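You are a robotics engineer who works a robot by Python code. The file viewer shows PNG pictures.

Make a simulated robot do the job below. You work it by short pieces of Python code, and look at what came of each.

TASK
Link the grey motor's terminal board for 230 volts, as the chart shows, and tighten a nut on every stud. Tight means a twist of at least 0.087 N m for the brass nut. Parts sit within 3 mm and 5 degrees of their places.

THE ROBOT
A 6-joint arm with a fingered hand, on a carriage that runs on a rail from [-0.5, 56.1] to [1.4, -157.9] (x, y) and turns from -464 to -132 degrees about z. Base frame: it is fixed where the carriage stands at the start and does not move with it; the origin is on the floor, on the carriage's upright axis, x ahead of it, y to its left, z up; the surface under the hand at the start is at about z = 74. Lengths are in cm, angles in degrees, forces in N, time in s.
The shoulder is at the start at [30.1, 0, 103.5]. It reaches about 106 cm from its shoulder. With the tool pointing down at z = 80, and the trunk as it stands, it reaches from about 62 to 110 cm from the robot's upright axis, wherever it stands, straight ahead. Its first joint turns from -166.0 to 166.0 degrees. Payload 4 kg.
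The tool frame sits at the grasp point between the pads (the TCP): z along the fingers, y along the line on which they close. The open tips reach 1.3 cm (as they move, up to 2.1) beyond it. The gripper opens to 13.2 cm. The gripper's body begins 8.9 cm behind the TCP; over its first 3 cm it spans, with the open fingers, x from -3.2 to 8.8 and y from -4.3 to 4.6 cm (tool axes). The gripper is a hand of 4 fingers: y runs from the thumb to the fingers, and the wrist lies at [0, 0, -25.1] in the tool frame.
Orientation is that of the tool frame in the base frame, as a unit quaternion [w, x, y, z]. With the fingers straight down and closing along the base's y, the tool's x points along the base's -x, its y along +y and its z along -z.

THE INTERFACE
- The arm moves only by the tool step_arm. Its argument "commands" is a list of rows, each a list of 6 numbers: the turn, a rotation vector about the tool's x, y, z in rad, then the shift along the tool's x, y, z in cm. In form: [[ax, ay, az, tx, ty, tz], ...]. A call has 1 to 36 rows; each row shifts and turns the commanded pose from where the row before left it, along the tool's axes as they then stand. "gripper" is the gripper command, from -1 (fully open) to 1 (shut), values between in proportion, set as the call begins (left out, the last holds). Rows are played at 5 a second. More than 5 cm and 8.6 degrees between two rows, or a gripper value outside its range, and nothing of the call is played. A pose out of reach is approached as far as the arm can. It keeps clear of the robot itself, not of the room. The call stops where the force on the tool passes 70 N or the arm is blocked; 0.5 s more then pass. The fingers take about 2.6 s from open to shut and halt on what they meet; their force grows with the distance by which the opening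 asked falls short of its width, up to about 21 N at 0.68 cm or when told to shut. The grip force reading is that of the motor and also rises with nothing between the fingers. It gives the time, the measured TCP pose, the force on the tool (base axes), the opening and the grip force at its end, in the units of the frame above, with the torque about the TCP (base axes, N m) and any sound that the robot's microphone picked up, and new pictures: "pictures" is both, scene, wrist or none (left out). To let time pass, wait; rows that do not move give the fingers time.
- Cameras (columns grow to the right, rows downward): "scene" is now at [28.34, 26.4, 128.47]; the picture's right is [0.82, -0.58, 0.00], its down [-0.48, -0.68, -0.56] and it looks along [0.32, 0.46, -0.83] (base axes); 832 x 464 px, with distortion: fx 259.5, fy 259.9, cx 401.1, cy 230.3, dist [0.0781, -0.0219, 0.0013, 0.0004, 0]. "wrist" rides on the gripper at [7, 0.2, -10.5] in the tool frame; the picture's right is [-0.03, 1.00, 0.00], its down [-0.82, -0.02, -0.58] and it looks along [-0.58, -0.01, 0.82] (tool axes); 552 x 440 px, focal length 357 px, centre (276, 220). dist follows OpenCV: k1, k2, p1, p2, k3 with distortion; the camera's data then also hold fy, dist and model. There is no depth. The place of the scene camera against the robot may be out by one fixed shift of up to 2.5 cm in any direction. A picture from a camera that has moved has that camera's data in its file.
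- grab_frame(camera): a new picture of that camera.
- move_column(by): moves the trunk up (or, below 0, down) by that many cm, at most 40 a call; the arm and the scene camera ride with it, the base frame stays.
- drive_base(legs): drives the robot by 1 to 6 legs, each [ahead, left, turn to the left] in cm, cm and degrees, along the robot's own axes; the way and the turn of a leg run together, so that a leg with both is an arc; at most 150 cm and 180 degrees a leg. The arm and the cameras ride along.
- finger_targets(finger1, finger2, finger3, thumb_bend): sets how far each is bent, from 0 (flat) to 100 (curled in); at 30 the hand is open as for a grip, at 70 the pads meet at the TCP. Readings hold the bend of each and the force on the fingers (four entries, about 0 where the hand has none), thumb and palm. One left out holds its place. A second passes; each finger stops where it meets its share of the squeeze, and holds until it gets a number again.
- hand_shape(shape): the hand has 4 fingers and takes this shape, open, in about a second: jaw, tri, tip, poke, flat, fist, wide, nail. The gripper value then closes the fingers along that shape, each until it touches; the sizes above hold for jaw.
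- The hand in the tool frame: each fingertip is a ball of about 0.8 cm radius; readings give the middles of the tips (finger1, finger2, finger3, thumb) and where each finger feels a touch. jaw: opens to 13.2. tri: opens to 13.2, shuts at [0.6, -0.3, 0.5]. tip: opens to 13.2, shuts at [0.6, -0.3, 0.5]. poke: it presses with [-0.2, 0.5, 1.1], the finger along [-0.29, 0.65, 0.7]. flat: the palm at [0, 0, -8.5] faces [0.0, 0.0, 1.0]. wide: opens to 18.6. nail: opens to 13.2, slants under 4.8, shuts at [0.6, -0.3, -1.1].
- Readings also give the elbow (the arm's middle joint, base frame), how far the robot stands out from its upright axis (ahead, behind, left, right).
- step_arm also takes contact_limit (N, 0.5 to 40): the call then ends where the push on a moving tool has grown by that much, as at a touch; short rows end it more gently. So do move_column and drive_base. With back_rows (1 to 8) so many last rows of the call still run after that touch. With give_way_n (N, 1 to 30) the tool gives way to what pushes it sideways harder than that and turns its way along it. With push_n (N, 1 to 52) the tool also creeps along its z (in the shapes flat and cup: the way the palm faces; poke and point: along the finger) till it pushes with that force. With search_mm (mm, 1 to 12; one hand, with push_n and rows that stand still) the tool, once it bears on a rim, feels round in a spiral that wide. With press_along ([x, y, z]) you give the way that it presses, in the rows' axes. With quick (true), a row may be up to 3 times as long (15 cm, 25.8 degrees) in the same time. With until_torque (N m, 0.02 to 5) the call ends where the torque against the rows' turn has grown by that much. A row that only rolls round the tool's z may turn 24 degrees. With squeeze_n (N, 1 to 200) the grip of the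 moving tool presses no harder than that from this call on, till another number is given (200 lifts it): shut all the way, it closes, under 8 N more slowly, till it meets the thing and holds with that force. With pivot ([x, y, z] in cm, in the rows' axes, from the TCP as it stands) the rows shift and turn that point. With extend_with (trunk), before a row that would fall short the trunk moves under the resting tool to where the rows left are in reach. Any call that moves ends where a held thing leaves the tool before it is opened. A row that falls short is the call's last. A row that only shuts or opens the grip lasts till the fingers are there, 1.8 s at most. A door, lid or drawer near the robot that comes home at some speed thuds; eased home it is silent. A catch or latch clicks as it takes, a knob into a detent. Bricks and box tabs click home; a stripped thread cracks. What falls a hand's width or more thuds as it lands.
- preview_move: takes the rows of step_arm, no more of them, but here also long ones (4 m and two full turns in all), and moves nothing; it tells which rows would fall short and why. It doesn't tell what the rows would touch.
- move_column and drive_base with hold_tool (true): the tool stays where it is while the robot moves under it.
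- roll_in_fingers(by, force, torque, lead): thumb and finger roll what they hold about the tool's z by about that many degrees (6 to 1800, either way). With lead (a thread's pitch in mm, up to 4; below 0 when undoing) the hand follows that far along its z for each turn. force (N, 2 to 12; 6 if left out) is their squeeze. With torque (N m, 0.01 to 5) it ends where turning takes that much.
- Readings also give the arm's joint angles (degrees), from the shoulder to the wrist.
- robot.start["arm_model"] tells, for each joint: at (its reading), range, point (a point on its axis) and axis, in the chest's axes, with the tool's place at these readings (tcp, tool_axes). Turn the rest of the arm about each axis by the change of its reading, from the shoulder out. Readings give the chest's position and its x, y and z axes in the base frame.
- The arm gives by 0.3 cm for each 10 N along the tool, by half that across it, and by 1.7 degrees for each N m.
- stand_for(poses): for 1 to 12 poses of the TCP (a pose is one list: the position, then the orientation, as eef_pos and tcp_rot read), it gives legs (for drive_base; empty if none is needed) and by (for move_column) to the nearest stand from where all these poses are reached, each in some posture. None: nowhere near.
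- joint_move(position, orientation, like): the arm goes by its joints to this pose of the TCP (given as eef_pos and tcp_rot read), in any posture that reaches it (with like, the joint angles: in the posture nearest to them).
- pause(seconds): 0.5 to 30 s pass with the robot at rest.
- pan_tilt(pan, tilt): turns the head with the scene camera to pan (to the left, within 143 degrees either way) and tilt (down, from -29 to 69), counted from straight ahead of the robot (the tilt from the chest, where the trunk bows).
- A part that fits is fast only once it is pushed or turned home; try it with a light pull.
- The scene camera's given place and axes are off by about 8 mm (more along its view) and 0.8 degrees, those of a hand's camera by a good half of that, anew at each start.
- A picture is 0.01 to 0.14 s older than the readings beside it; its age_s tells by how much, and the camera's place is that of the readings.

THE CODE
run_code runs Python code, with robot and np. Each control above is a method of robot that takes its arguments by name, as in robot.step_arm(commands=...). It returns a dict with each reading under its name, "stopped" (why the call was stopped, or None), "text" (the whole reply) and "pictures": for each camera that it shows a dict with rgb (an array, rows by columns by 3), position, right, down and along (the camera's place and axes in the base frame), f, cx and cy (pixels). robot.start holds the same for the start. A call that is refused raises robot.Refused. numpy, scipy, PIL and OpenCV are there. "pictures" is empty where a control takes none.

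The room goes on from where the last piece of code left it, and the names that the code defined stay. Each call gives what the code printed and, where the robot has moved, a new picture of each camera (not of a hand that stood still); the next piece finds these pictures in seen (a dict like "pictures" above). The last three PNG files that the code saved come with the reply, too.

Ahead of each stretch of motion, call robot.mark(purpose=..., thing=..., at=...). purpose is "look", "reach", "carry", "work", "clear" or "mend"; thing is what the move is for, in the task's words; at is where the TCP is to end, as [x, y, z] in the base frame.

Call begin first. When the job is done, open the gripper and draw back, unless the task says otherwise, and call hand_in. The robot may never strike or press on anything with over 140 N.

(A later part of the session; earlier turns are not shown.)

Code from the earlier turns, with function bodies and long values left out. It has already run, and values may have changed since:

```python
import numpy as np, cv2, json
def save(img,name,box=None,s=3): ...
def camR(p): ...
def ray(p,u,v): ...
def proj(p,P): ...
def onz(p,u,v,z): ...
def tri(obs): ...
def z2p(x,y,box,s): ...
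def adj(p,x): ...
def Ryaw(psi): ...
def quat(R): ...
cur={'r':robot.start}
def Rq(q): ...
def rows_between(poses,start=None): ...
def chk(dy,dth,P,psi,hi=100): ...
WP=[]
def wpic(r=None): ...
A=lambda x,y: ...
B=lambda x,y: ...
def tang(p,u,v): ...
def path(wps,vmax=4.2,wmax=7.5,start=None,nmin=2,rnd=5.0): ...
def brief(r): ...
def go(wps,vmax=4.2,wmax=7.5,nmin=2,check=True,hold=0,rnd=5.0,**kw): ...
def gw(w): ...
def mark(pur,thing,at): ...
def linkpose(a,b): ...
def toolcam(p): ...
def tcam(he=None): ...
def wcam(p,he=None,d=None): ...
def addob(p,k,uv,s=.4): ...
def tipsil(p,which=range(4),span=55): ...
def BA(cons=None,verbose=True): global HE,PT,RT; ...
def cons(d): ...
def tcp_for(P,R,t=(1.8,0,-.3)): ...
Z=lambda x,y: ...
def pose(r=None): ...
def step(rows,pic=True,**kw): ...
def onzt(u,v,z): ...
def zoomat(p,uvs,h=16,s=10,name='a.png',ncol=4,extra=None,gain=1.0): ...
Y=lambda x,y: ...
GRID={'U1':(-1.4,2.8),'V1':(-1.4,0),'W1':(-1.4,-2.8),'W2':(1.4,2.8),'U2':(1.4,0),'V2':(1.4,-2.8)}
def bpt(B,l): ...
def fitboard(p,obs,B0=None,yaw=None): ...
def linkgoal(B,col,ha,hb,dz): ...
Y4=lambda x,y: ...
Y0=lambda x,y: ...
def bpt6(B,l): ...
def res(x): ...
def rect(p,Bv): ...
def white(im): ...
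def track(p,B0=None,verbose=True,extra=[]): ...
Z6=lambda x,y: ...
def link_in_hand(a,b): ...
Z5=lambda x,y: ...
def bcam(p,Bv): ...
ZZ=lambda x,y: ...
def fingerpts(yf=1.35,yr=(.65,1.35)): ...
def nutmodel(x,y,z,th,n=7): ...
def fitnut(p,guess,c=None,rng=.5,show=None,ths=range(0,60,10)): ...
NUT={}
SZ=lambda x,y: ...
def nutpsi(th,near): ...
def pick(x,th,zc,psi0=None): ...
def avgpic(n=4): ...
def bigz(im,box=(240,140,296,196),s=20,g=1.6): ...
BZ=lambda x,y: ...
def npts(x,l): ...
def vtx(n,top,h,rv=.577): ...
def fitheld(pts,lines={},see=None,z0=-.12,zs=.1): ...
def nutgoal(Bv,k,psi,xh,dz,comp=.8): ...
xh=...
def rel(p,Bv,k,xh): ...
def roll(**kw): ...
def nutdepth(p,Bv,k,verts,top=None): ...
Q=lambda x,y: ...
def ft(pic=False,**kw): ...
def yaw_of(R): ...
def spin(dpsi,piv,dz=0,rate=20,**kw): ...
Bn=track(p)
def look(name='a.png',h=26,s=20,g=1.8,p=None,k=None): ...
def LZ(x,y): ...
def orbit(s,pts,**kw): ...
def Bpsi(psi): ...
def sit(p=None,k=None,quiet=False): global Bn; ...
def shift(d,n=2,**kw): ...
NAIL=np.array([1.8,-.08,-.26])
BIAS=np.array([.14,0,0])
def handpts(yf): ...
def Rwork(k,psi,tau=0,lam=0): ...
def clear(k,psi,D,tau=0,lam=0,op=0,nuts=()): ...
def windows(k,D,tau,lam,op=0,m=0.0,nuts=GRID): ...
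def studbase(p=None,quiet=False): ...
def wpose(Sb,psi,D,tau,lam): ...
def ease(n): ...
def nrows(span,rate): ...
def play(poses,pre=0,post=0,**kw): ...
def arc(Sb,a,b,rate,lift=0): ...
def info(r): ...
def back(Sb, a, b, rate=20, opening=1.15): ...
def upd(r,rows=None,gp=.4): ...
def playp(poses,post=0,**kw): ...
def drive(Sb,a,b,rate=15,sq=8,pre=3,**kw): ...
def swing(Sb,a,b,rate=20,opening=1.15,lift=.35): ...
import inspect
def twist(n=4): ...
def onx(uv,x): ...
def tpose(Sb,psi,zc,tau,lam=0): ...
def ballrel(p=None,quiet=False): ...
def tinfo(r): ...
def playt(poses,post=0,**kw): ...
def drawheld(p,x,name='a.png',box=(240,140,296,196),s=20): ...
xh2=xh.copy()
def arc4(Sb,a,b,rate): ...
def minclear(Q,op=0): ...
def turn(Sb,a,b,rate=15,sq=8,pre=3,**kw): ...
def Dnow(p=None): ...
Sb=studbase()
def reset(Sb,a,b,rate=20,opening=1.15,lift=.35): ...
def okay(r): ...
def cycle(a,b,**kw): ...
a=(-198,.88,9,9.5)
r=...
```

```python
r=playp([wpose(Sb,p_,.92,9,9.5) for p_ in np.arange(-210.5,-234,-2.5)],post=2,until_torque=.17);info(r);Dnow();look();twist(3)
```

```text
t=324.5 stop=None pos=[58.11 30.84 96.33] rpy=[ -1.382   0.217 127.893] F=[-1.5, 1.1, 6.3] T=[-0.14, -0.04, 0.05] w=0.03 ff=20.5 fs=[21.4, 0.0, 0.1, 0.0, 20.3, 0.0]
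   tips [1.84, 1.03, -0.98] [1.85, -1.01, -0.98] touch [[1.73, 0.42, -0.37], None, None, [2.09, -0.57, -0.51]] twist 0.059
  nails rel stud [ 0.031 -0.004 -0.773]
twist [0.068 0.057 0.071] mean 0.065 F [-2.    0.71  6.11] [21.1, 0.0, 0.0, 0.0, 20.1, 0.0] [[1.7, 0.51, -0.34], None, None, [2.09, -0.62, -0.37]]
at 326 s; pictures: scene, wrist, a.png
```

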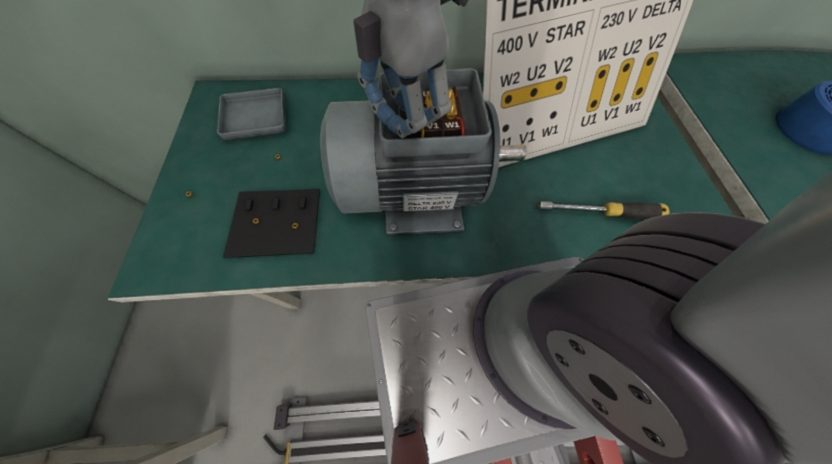

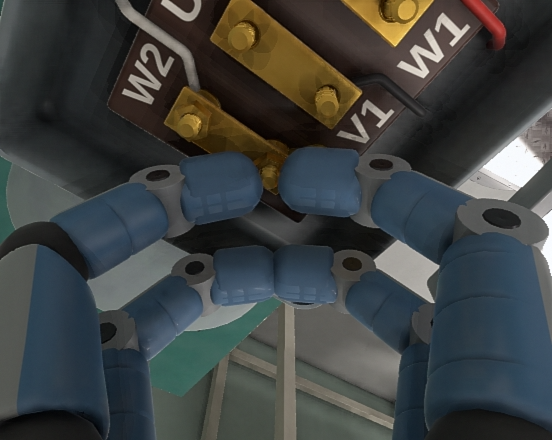

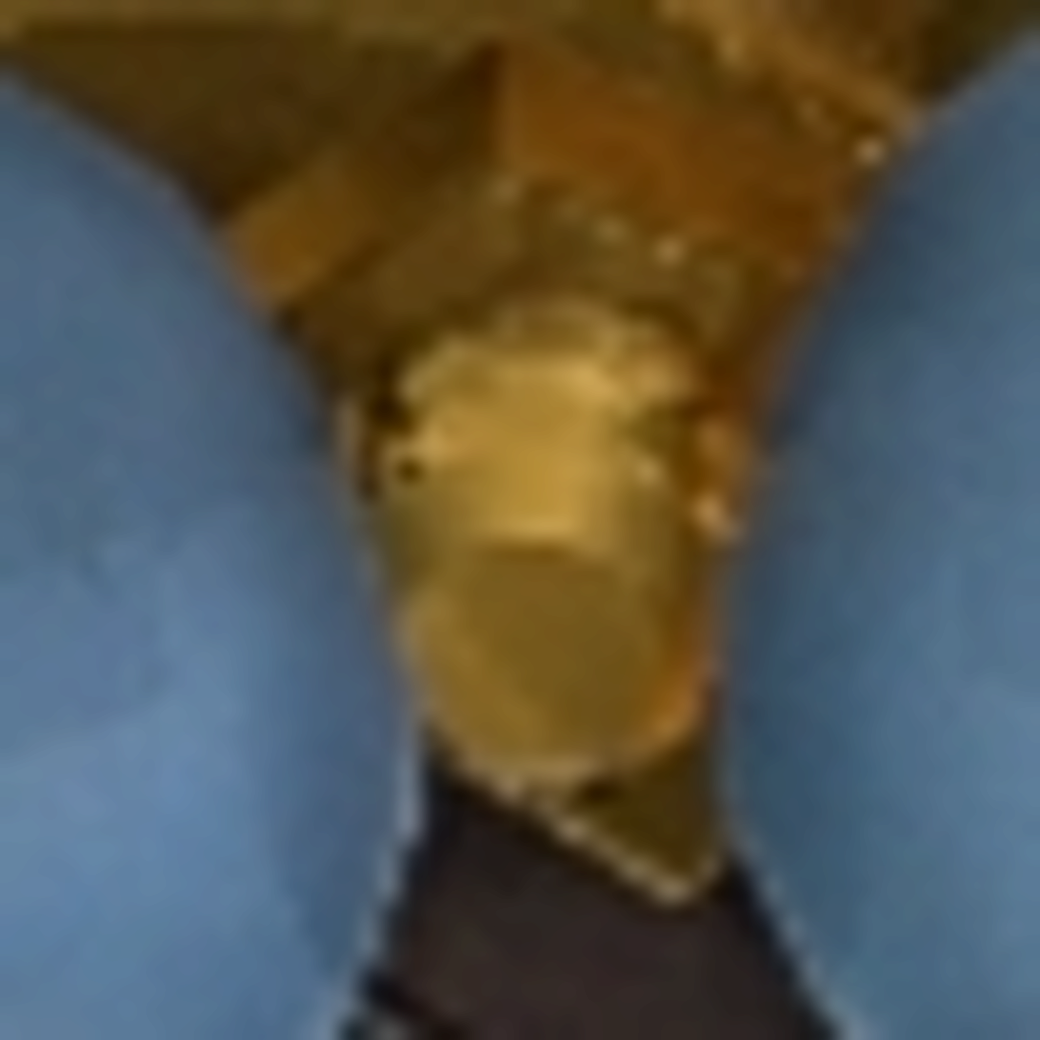

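```python
cur['q']=np.array([-233,.92,9,9.5]);a=(-165,.88,9,9.5)
r=reset(Sb,cur['q'],a,rate=17,lift=.3);d=Dnow();print(r.get('touch'))
Q=[(p_,.9,9,9.5) for p_ in(-165,-165,-165,-167,-169,-170,-171,-172,-173,-174,-175,-176,-177,-178,-180,-182,-184.5,-187,-189.5,-192,-194.5,-197,-199.5,-202)]
r=playp([wpose(Sb,*q) for q in Q],post=2,gripper=1,squeeze_n=200,until_torque=.2);info(r);Dnow();look();twist(3)
```

```text
open clear: start 0.41 way 0.18 end 0.21
t=329.8 stop=None pos=[57.39 28.87 96.49] rpy=[   8.283   -4.045 -165.772] F=[0.6, -0.8, 0.5] T=[-0.02, 0.0, -0.02] w=1.16 ff=0.2 fs=[0.0, 0.0, 0.0, 0.0, 0.1, 0.0]
  nails rel stud [ 0.036  0.017 -0.864]
None
t=333.4 stop=stopped in row 10: the torque grew by the amount asked; the commanded pose is now the measured one pos=[57.33 29.07 96.43] rpy=[   7.738   -2.934 -172.379] F=[-1.0, -0.6, -0.1] T=[-0.06, -0.03, 0.12] w=0.1 ff=20.7 fs=[21.4, 0.1, 0.0, 0.1, 17.3, 0.0]
   tips [1.82, 1.11, -0.98] [1.88, -0.99, -1.19] touch [[1.64, 0.91, -0.45], None, None, [2.15, -0.44, -0.36]] twist 0.128
  nails rel stud [ 0.036  0.103 -0.753]
twist [0.145 0.13  0.09 ] mean 0.121 F [-0.65  0.93  0.17] [21.6, 0.0, 0.0, 0.1, 17.3, 0.0] [[1.7, 0.86, -0.44], None, None, [2.11, -0.49, -0.35]]
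at 335 s; pictures: scene, wrist, a.png
```

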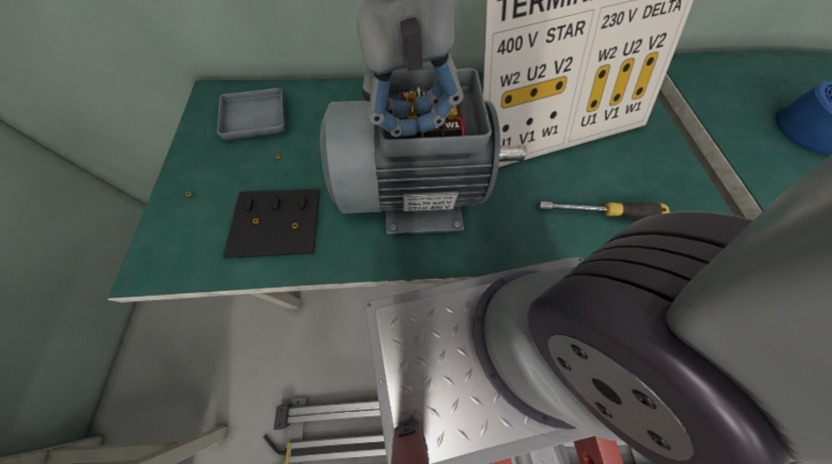

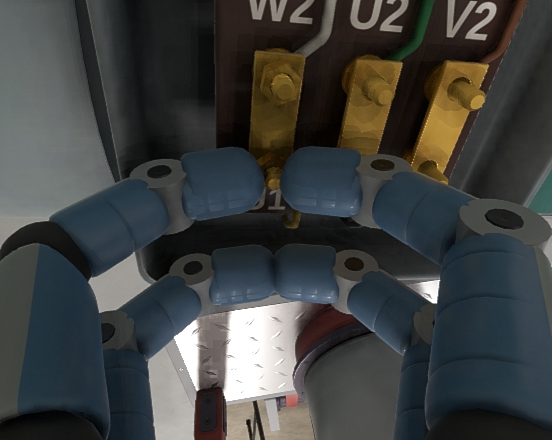

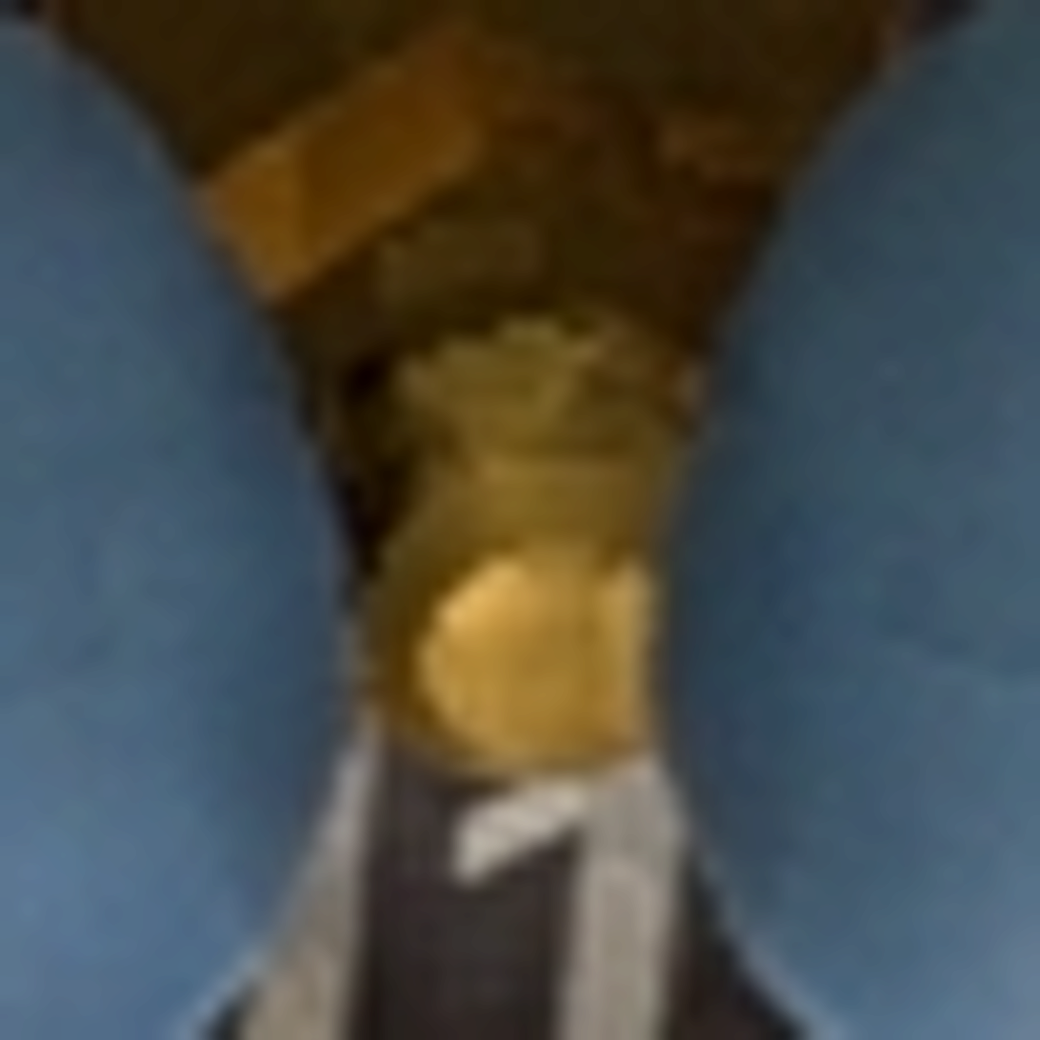

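```python
p,R=pose();Sb=p+R.apply(NAIL+BIAS)+[0,0,.8];print(Sb)
Sb[:2]=.5*(Sb[:2]+np.array([59.37,29.446]))
Q=[(-173,.8,9,11),(-176,.8,9,12),(-180,.8,9,12.5),(-184,.8,9,12.5),(-188,.82,9,12),(-192,.85,9,11),(-196,.9,9,10),(-199,.95,9,9.5),(-202,.98,9,9.5),(-205,1.0,9,9.5)]
r=playp([wpose(Sb,*q) for q in Q],post=2);info(r);Dnow();look();twist(3)
```

```text
[59.248 29.442 97.377]
t=337.4 stop=None pos=[57.62 30.18 96.41] rpy=[  2.869   0.301 154.353] F=[1.4, -3.0, 8.0] T=[-0.09, -0.14, 0.05] w=0.07 ff=21.1 fs=[23.3, 0.0, 0.0, 0.0, 21.4, 0.0]
   tips [1.82, 1.11, -0.98] [1.73, -1.0, -1.07] touch [[1.88, 0.57, -0.24], None, None, [1.8, -0.55, -0.3]] twist 0.093
  nails rel stud [ 0.168  0.045 -0.717]
twist [0.09  0.062 0.072] mean 0.075 F [ 2.51 -3.39  7.99] [23.3, 0.0, 0.0, 0.0, 21.2, 0.0] [[1.84, 0.64, -0.31], None, None, [1.71, -0.51, -0.28]]
at 339 s; pictures: scene, wrist, a.png
```

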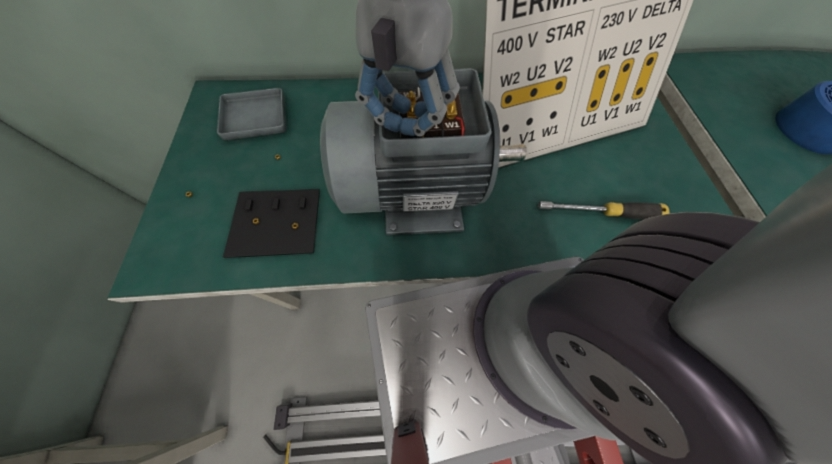

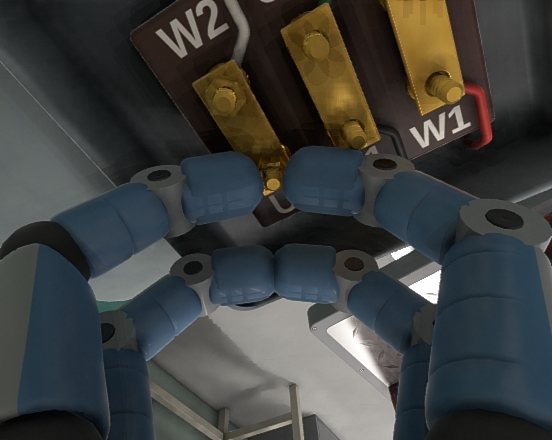

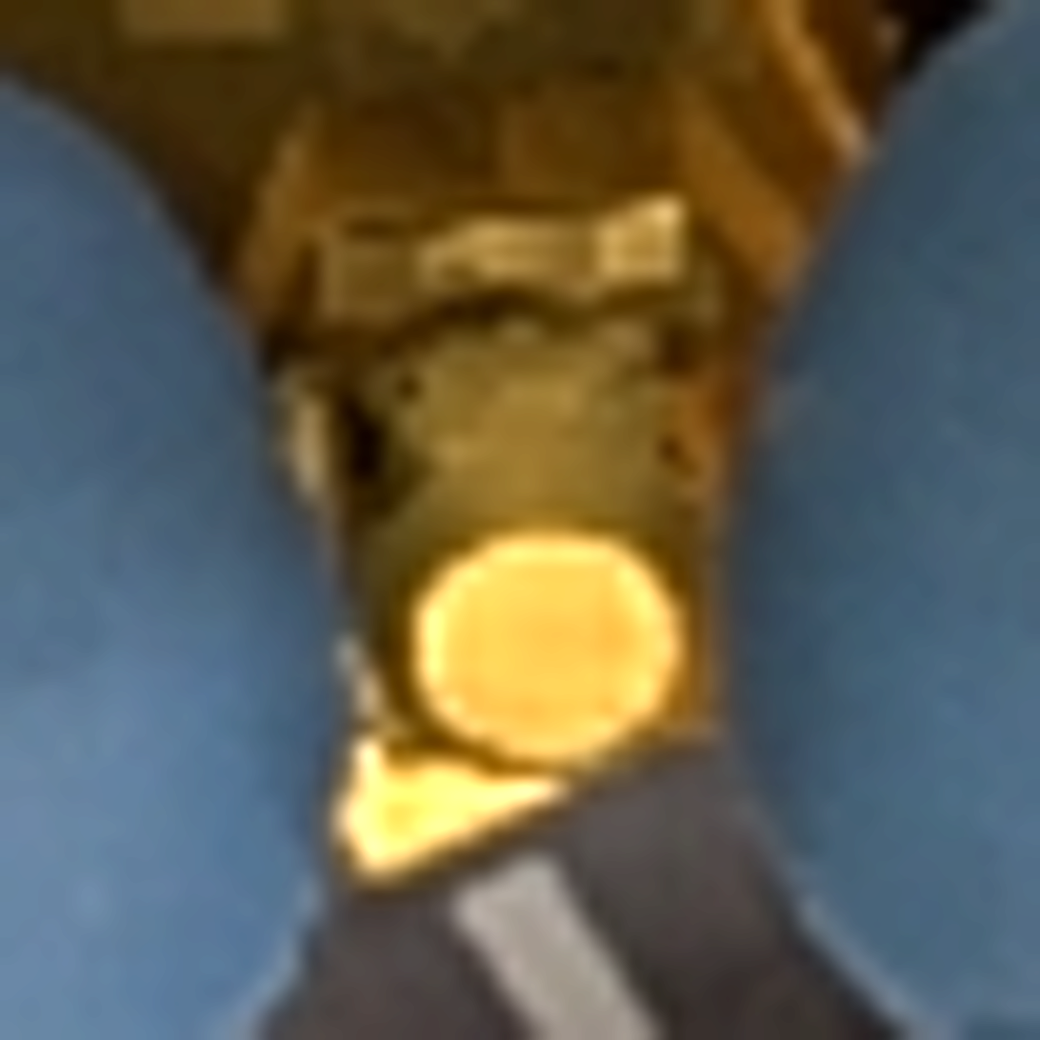

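```python
def leave(q,up=1.4):
    """rows that let go of the nut and rise"""
    q=np.array(q,float);return [wpose(Sb,*(q-[0,h,0,0])) for h in(.1,.3,.8,up)]
def hover(name,near,via,q,opening=2.1,wmax=11):
    x,th=NUT[name];psi=nutpsi(th,near) if th is not None else near;R=Ryaw(psi);T=tcp_for(x+[0,0,1.5],R,(1.8,-.05,-.3))
    L=leave(q);mark('clear','nut on stud '+cur['stud'],L[-1][0])
    play(L,gripper=gw(1.1),pic=False);cur['freeze']=False;upd(cur['r'])
    mark('reach','nut',T)
    n=len(via);wps=[(np.array(v,float),Ryaw(q[0]+(psi-q[0])*f)) for v,f in via]+[(T+[0,0,7],R),(T,R)]
    r=go(wps,wmax=wmax,hold=1,gripper=gw(opening),squeeze_n=200,quick=wmax>8.5)
    x,th,sc=fitnut(WP[-1],x,show='a.png');print(x,th,sc);return x,th
x,th=hover('n4',-103,[((57,33,101.5),.15),((53.5,46.5,100),.6)],(-205,.9,9,9.5),opening=1.9,wmax=8)
```

```text
t=340.2 stop=None pos=[57.61 30.23 97.76] rpy=[  3.032   0.1   154.46 ] F=[-0.1, -0.1, 1.1] T=[-0.01, 0.01, -0.02] w=0.95 ff=0.1 fs=[0.1, 0.1, 0.1, 0.0, 0.0, 0.0]
t=344.2 stop=None pos=[53.06 51.57 76.19] rpy=[  -0.179    0.143 -103.074] F=[-0.5, -0.2, 0.6] T=[0.01, 0.01, -0.02] w=1.78 ff=0.1 fs=[0.1, 0.0, 0.0, 0.1, 0.0, 0.1]
[52.727 52.791 74.9  ] 45.83542304922696 0.9284170866012573
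at 344 s; pictures: scene, wrist, a.png
```

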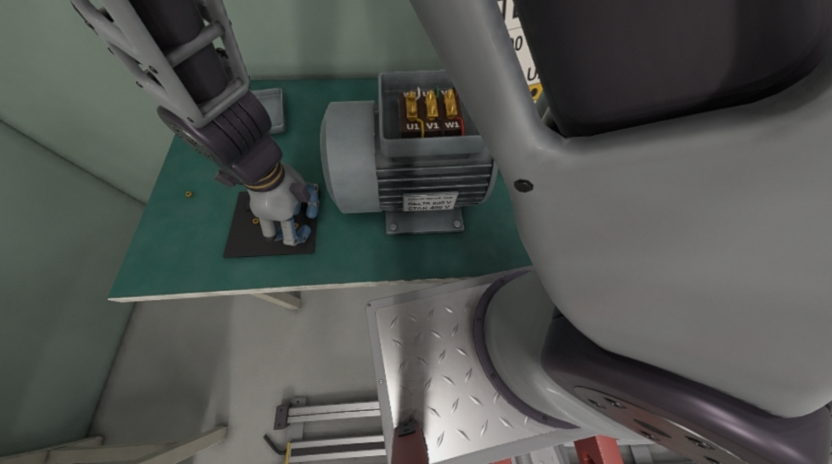

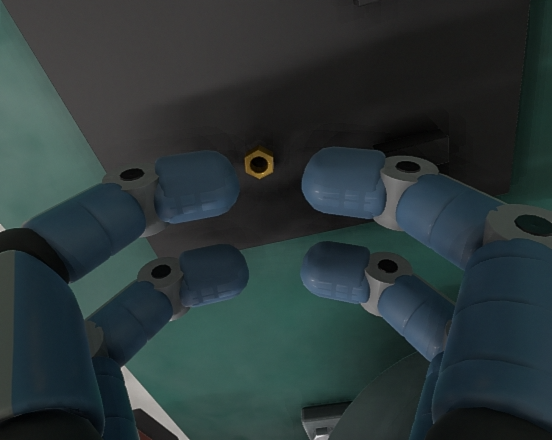

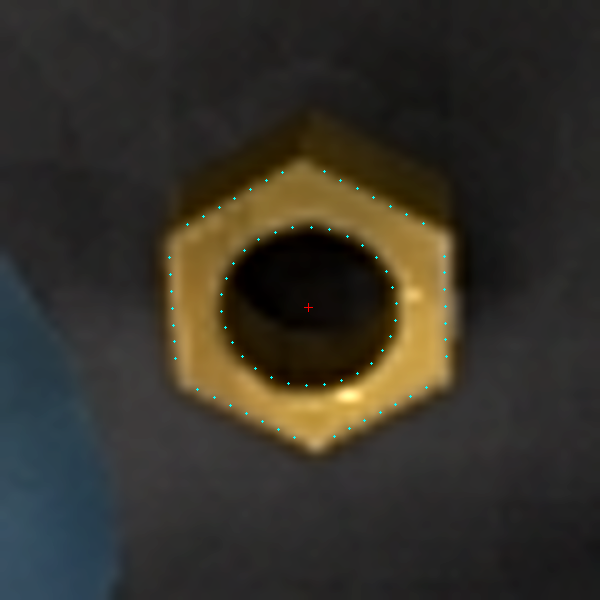

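```python
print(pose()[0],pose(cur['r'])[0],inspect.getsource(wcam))
for z in(74.7,74.9,75.1,75.3):print(fitnut(WP[-1],[x[0],x[1],z],rng=.3))
```

```text
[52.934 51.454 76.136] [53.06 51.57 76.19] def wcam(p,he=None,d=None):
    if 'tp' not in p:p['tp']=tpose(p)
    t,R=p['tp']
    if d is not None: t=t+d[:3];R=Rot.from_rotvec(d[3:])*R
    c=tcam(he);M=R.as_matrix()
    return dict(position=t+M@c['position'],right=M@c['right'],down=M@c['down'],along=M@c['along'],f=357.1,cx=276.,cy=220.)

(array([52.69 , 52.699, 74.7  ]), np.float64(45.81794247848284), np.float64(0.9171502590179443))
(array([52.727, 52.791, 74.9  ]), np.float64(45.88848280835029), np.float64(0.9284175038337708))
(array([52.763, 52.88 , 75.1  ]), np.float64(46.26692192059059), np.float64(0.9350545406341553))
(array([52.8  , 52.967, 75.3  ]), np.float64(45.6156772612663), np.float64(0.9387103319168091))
at 344 s; pictures: none, as the robot has not moved
```

```python
pick(np.array([52.755,52.86,74.9]),46,74.19,-103)
```

```text
t=345.1 stop=None pos=[52.57 51.12 74.49] rpy=[  -0.131    0.392 -104.381] F=[-0.6, 0.2, 2.6] T=[0.01, -0.1, 0.05] w=1.8 ff=0.0 fs=[2.4, 0.1, 0.0, 0.0, 0.1, 0.1]
t=346.3 stop=None pos=[52.55 51.12 74.49] rpy=[  -0.131    0.392 -104.381] F=[-0.5, 0.2, 1.8] T=[0.02, -0.13, 0.03] w=1.9 ff=0.0 fs=[2.9, 0.1, 0.1, 0.0, 0.1, 0.1]
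t=348.3 stop=None pos=[52.54 51.01 74.36] rpy=[  -0.292    0.372 -104.382] F=[0.5, 0.7, 2.2] T=[0.02, 0.02, 0.0] w=0.32 ff=5.3 fs=[5.3, 0.0, 0.0, 0.0, 5.1, 0.1]
[[1.8, 1.0, -1.09], [-1.78, 0.6, -1.15], [-1.74, -0.66, -1.14], [1.94, -1.08, -1.1]] [[1.89, 0.42, -0.57], None, None, [1.82, -0.52, -0.64]]
t=349.3 stop=None pos=[52.56 51.08 76.58] rpy=[  -0.291    0.372 -104.221] F=[-0.6, -0.4, 0.0] T=[0.02, 0.0, -0.05] w=0.28 ff=4.9 fs=[4.4, 0.0, 0.0, 0.0, 4.4, 0.1]
[[1.76, 0.92, -1.13], [-1.78, 0.6, -1.15], [-1.74, -0.66, -1.14], [1.94, -1.08, -1.1]] [[2.0, 0.42, -0.47], None, None, [1.98, -0.61, -0.43]]
at 349 s; pictures: scene, wrist, a.png
```

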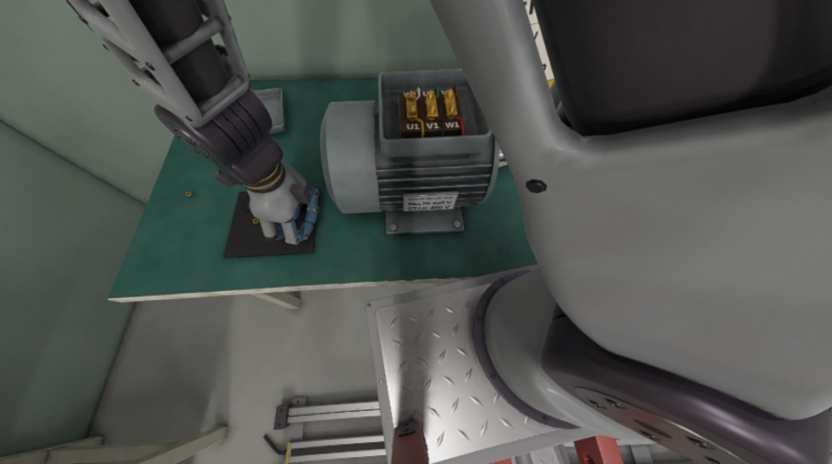

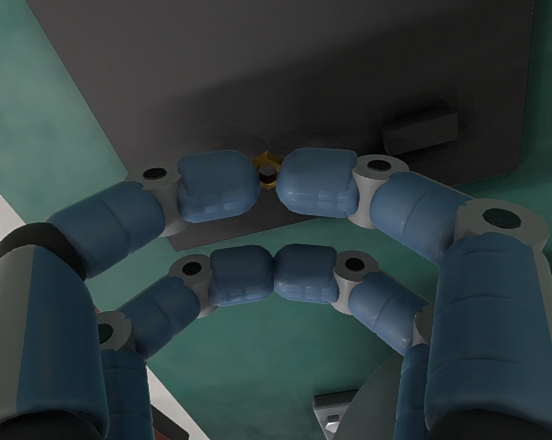

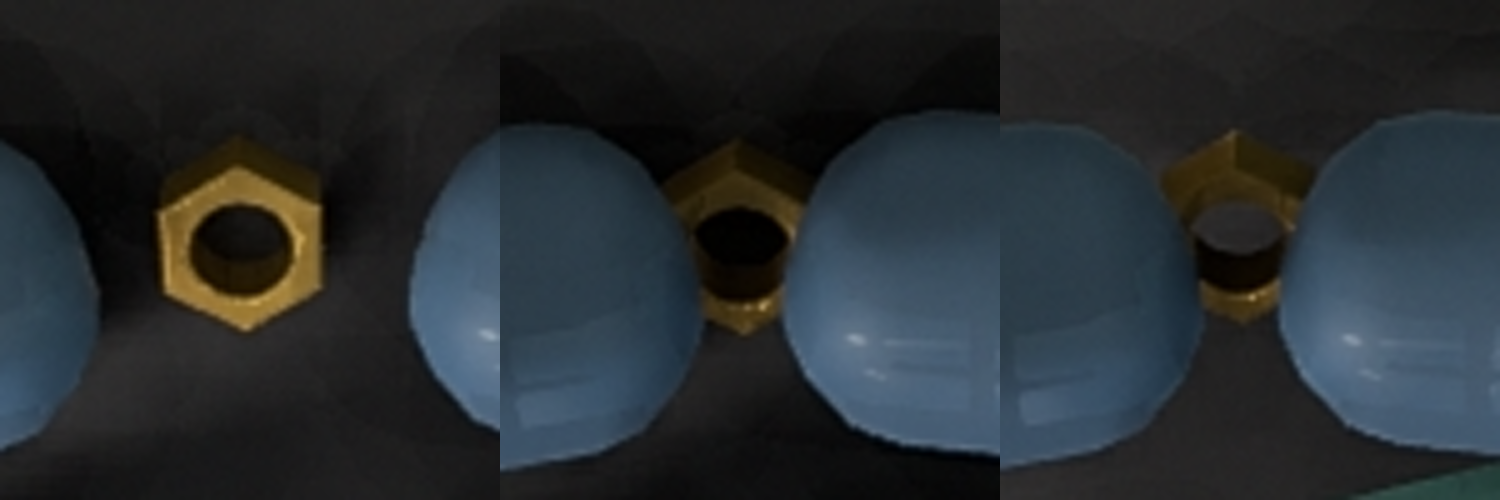

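```python
def bring(k,via,psi=70,wmax=8):
    cur['stud']=k;T,R=nutgoal(Bpsi(psi),k,psi,xh,.9);mark('carry','nut to stud '+k,T)
    p,R0=pose();y0=yaw_of(R0);y0=y0-360 if y0>100 else y0
    wps=[(p+[0,0,8],Ryaw(y0+(psi-y0)*.12))]+[(np.array(v,float),Ryaw(y0+(psi-y0)*f)) for v,f in via]+[(T+[-1,2.5,3.5],Ryaw(y0+(psi-y0)*.92)),(T+[0,0,1.2],R),(T,R)]
    r=go(wps,wmax=wmax,hold=1,quick=wmax>8.5);print(r['fingertips'],r.get('touch'))
    sit();rel(WP[-1],Bn,k,xh);drawheld(WP[-1],xh)
print([round(float(clear('V1',70,D,5.3,0,0,GRID)),2) for D in(.2,.4)],minclear.__name__)
bring('V1',[((53.5,48.5,100),.55)])
```

```text
[0.41, 0.22] minclear
t=354.8 stop=None pos=[60.01 28.58 98.32] rpy=[ 1.455 -4.928 69.799] F=[-0.2, -1.1, 0.1] T=[0.01, 0.02, 0.01] w=0.28 ff=5.6 fs=[4.2, 0.0, 0.0, 0.0, 4.3, 0.0]
[[1.76, 0.92, -1.13], [-1.78, 0.6, -1.15], [-1.74, -0.66, -1.14], [1.94, -1.08, -1.1]] [[2.05, 0.37, -0.42], None, None, [1.98, -0.61, -0.47]]
  stud in tool [ 1.928 -0.124  0.741] board [60.842 26.765 97.435  0.504]
nut bottom rel. stud top [0.002 0.034 0.862] stud in tool [ 1.928 -0.124  0.741]
at 355 s; pictures: scene, wrist, a.png
```

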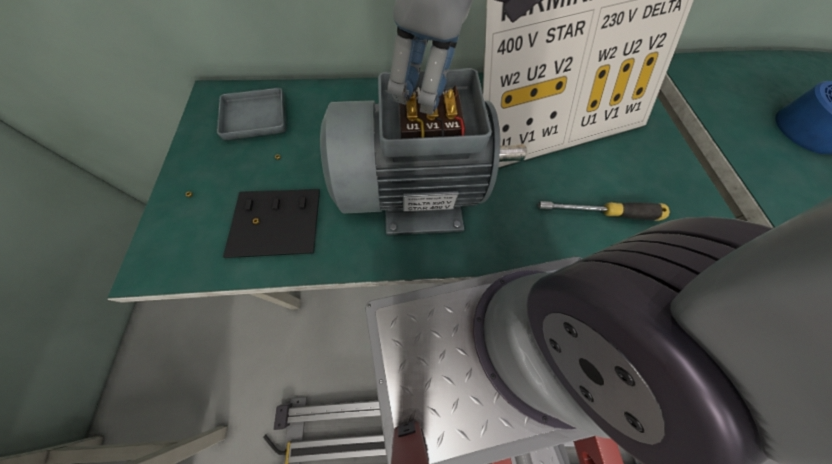

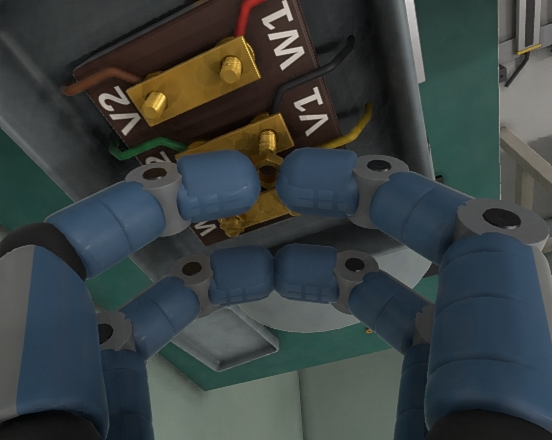

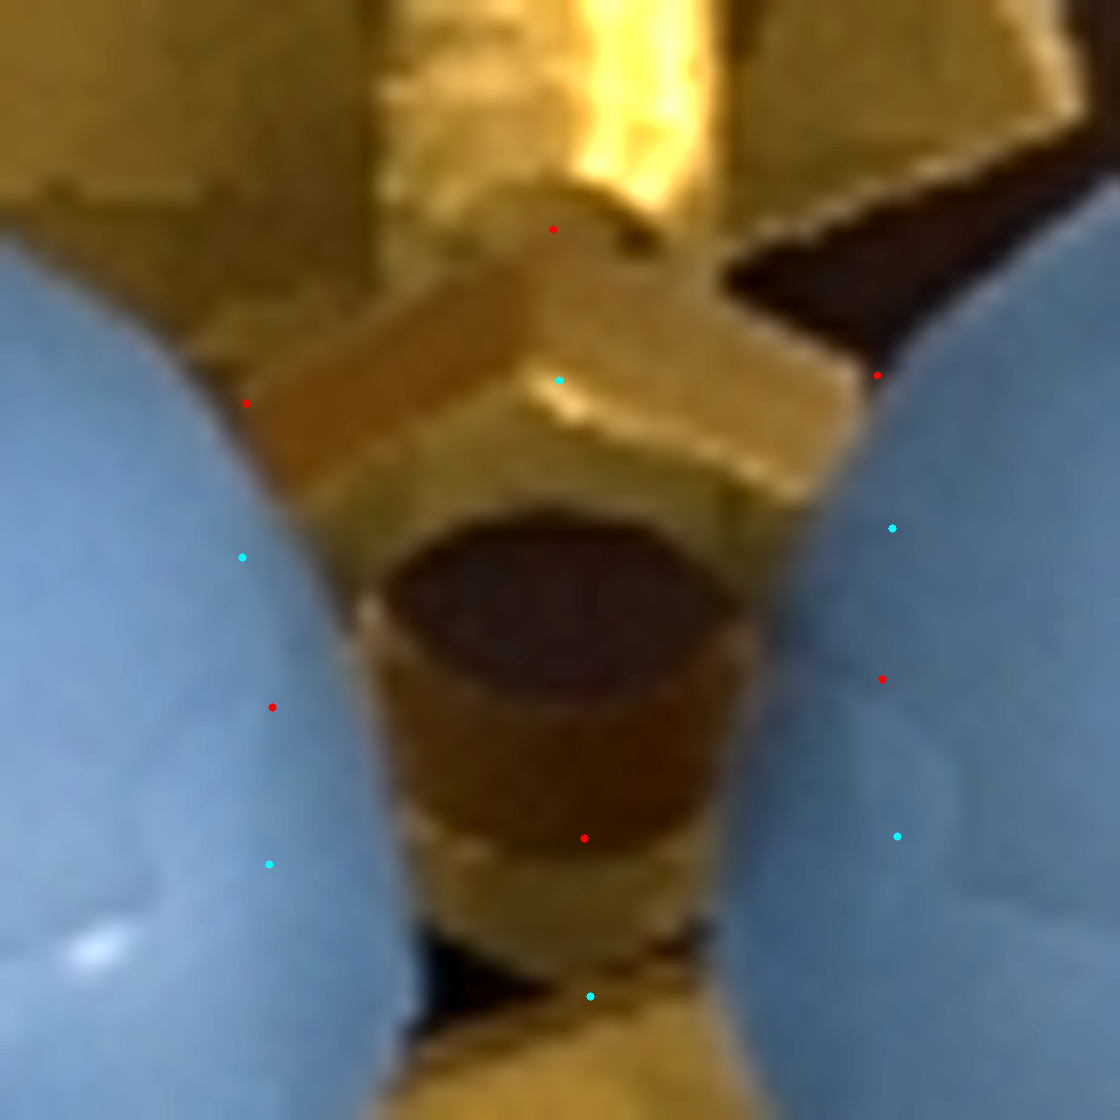

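```python
def seat(xyz):
    global xh2
    xh2=xh.copy();xh2[:3]=xyz;k=cur['stud']
    d=rel(WP[-1],Bn,k,xh2);p,R=pose();T=p-np.array([d[0]*.7,d[1]*.7,0]);dz=d[2];cur['freeze']=True
    r=play([(T-[0,0,z_],R) for z_ in(.3,dz-.15,dz+.05,dz+.25,dz+.42,dz+.52)],post=1,contact_limit=3)
    print(r['fingertips'],r.get('touch'));sit();rel(WP[-1],Bn,k,xh2);drawheld(WP[-1],xh2);return r
r=seat([1.82,-.12,-.11])
Sb=studbase()
for t0 in(6,8,9):print(t0,minclear(arc4(Sb,(70,.4,t0,0),(-230,.48,9,0),15)[0]))
```

```text
nut bottom rel. stud top [0.03  0.022 0.857] stud in tool [ 1.928 -0.124  0.741]
t=356.5 stop=None pos=[60.03 28.63 97.07] rpy=[ 1.462 -4.925 69.639] F=[1.3, -0.7, -1.6] T=[0.04, 0.01, -0.01] w=0.22 ff=4.9 fs=[3.5, 0.0, 0.0, 0.0, 4.2, 0.1]
[[1.76, 0.92, -1.13], [-1.78, 0.6, -1.15], [-1.74, -0.66, -1.14], [1.94, -1.08, -1.1]] [[2.03, 0.43, -0.4], None, None, [2.04, -0.59, -0.2]]
  stud in tool [ 1.79  -0.141 -0.559] board [60.88  26.751 97.364  0.537]
nut bottom rel. stud top [-0.029  0.021 -0.449] stud in tool [ 1.79  -0.141 -0.559]
  stud in tool [ 1.79  -0.141 -0.559] board [60.88  26.751 97.364  0.537]
6 0.03
8 0.1
9 0.1
at 357 s; pictures: scene, wrist, a.png
```

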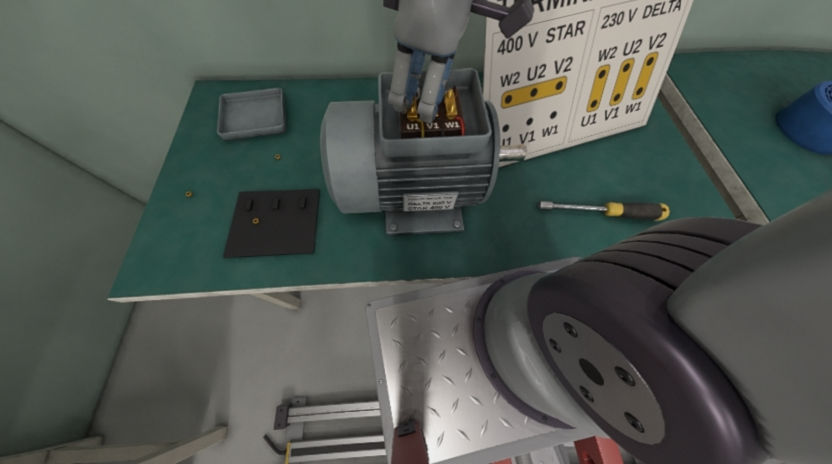

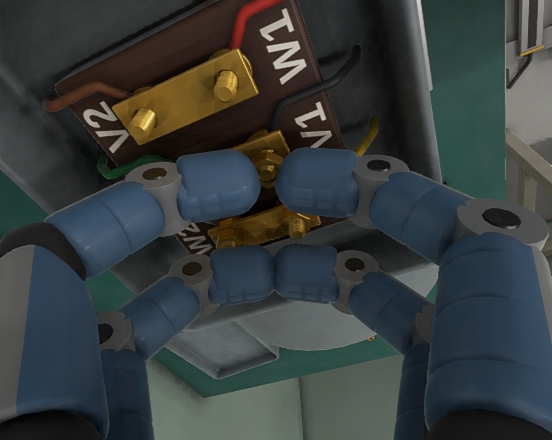

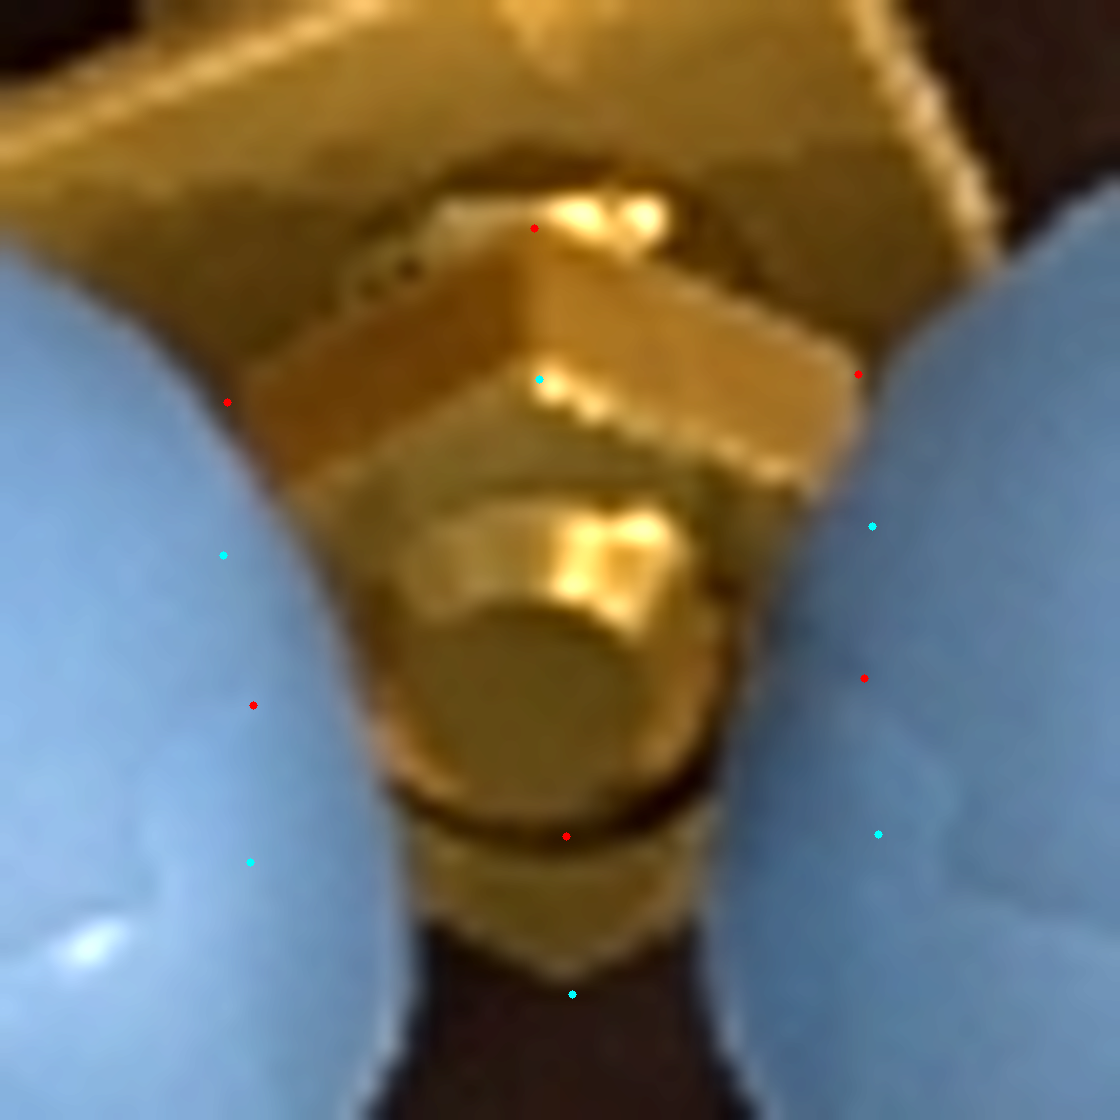

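```python
mark('work','nut on stud V1',pose()[0])
r=turn(Sb,(70,.46,8,0),(-230,.54,9,0),pre=2);Dnow();look()
```

```text
clear 0.05
t=361.7 stop=None pos=[58.04 27.93 97.01] rpy=[ -0.078  -9.027 129.806] F=[1.0, -0.1, 3.7] T=[-0.08, -0.04, 0.06] w=0.25 ff=7.8 fs=[7.9, 0.1, 0.0, 0.0, 8.0, 0.1]
   tips [1.76, 0.92, -1.13] [1.94, -1.08, -1.1] touch [[1.85, 0.42, -0.42], None, None, [1.96, -0.6, -0.48]] twist 0.047
  nails rel stud [ 0.02  -0.04  -0.437]
at 362 s; pictures: scene, wrist, a.png
```

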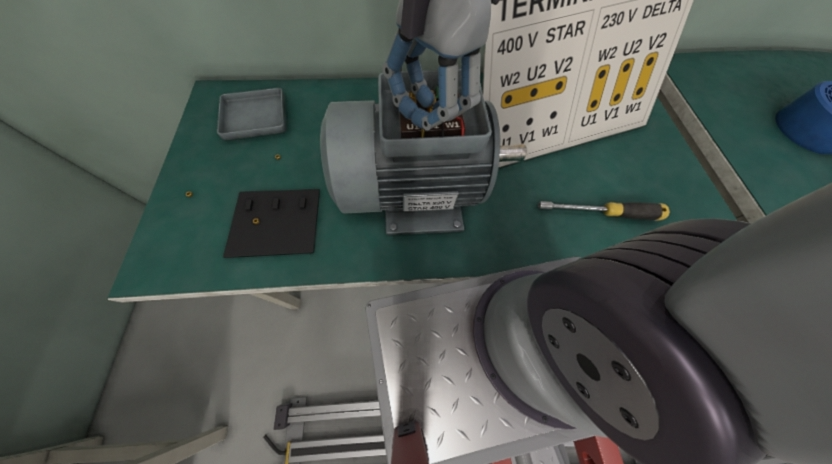

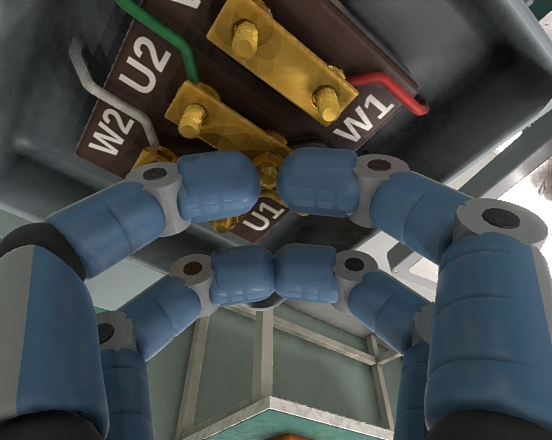

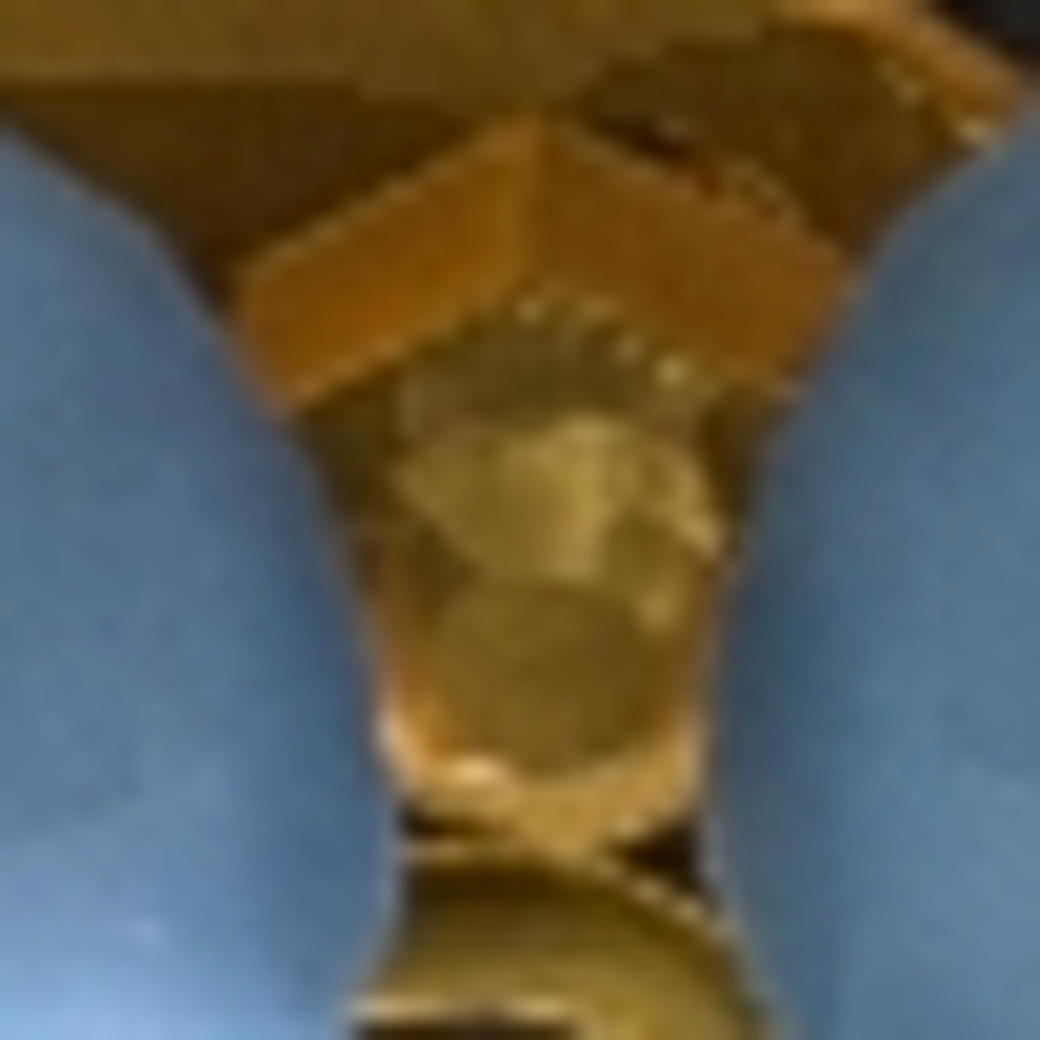

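```python
DEP={};DEP['V1']=nutdepth(WP[-1],Bn,'V1',[LZ(540,278),LZ(565,865)],LZ(540,675))
x,th=hover('n3',-112,[((57,31,101.5),.15),((54.5,47,100),.6)],cur['q'],opening=1.9,wmax=8)
```

```text
nut top z -0.243 flat normal 38.8 rms 0.27 off [-0.255  0.653]
t=362.9 stop=None pos=[58.03 28.01 98.25] rpy=[ -0.078  -9.027 129.806] F=[0.4, -0.1, -0.4] T=[-0.03, 0.0, 0.0] w=0.96 ff=0.0 fs=[0.0, 0.0, 0.0, 0.0, 0.1, 0.1]
t=367.1 stop=None pos=[54.29 59.6  76.04] rpy=[   0.031   -0.159 -112.27 ] F=[0.0, -0.4, -1.4] T=[0.05, 0.03, -0.01] w=1.8 ff=0.1 fs=[0.1, 0.1, 0.0, 0.0, 0.0, 0.1]
[54.291 60.836 74.9  ] 48.865227678135895 0.9430798292160034
at 367 s; pictures: scene, wrist, a.png
```

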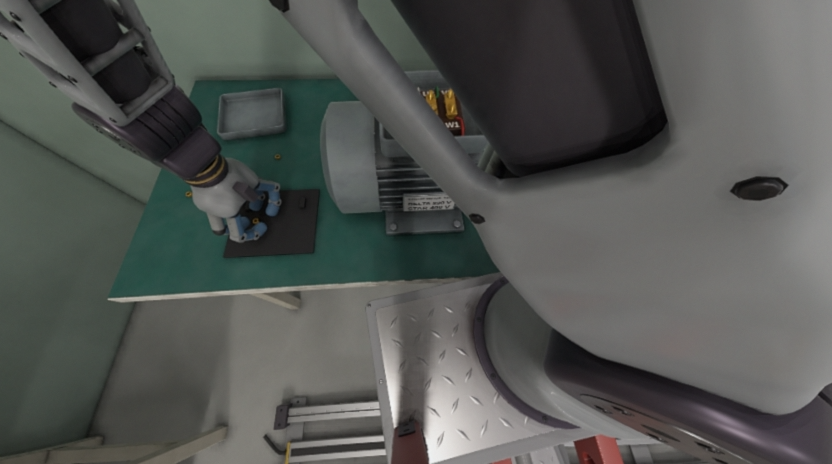

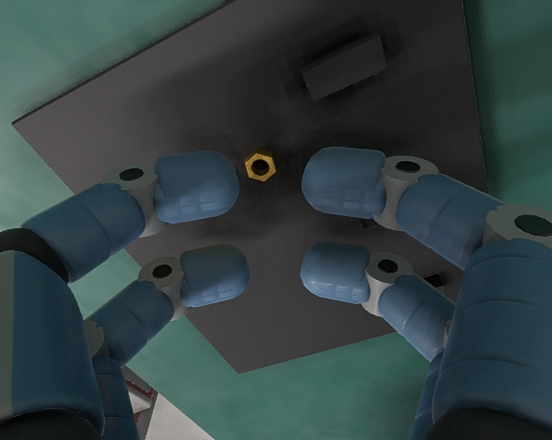

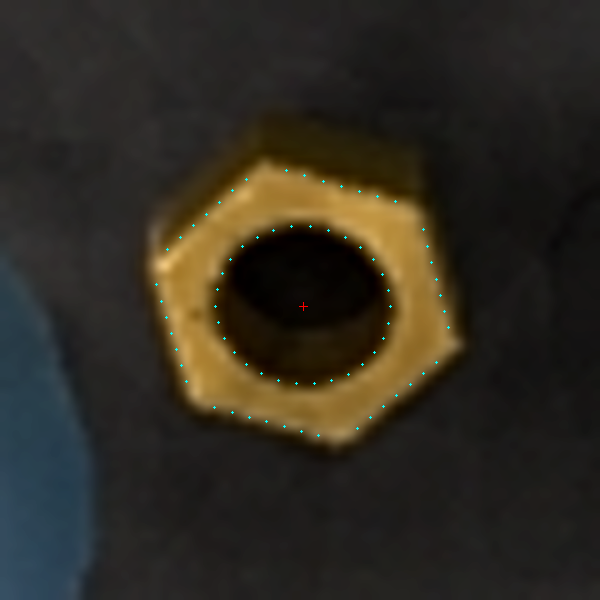

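```python
pick(x+[.02,.05,0],th,74.19,-105)
```

```text
t=368.1 stop=None pos=[54.08 59.09 74.43] rpy=[   0.177   -0.146 -101.034] F=[-0.2, -0.8, 1.1] T=[-0.02, 0.0, 0.01] w=1.8 ff=0.1 fs=[0.1, 0.8, 0.0, 0.1, 0.0, 0.0]
t=369.5 stop=None pos=[53.85 58.91 74.33] rpy=[   0.338   -0.129 -101.357] F=[-1.0, -1.1, 3.9] T=[-0.05, -0.11, -0.04] w=1.93 ff=0.1 fs=[0.1, 4.4, 0.1, 0.0, 0.0, 0.0]
t=371.3 stop=None pos=[54.01 59.14 74.4 ] rpy=[   0.161    0.016 -101.123] F=[-1.7, 0.5, 2.3] T=[0.0, 0.01, -0.01] w=0.29 ff=5.0 fs=[4.8, 0.0, 0.0, 0.0, 5.6, 0.1]
[[1.81, 0.96, -1.09], [-1.82, 0.5, -1.25], [-1.84, -0.63, -1.21], [1.89, -1.16, -1.1]] [[1.88, 0.43, -0.65], None, None, [1.91, -0.67, -0.74]]
t=372.3 stop=None pos=[53.95 59.03 76.63] rpy=[   0.177   -0.146 -101.123] F=[0.2, -0.4, 0.2] T=[0.0, -0.05, 0.0] w=0.22 ff=2.7 fs=[2.7, 0.0, 0.0, 0.0, 2.7, 0.0]
[[1.76, 0.92, -1.0], [-1.74, 0.69, -1.27], [-1.87, -0.67, -1.24], [1.89, -1.07, -0.99]] [[2.01, 0.47, -0.26], None, None, [2.05, -0.63, -0.28]]
at 372 s; pictures: scene, wrist, a.png
```

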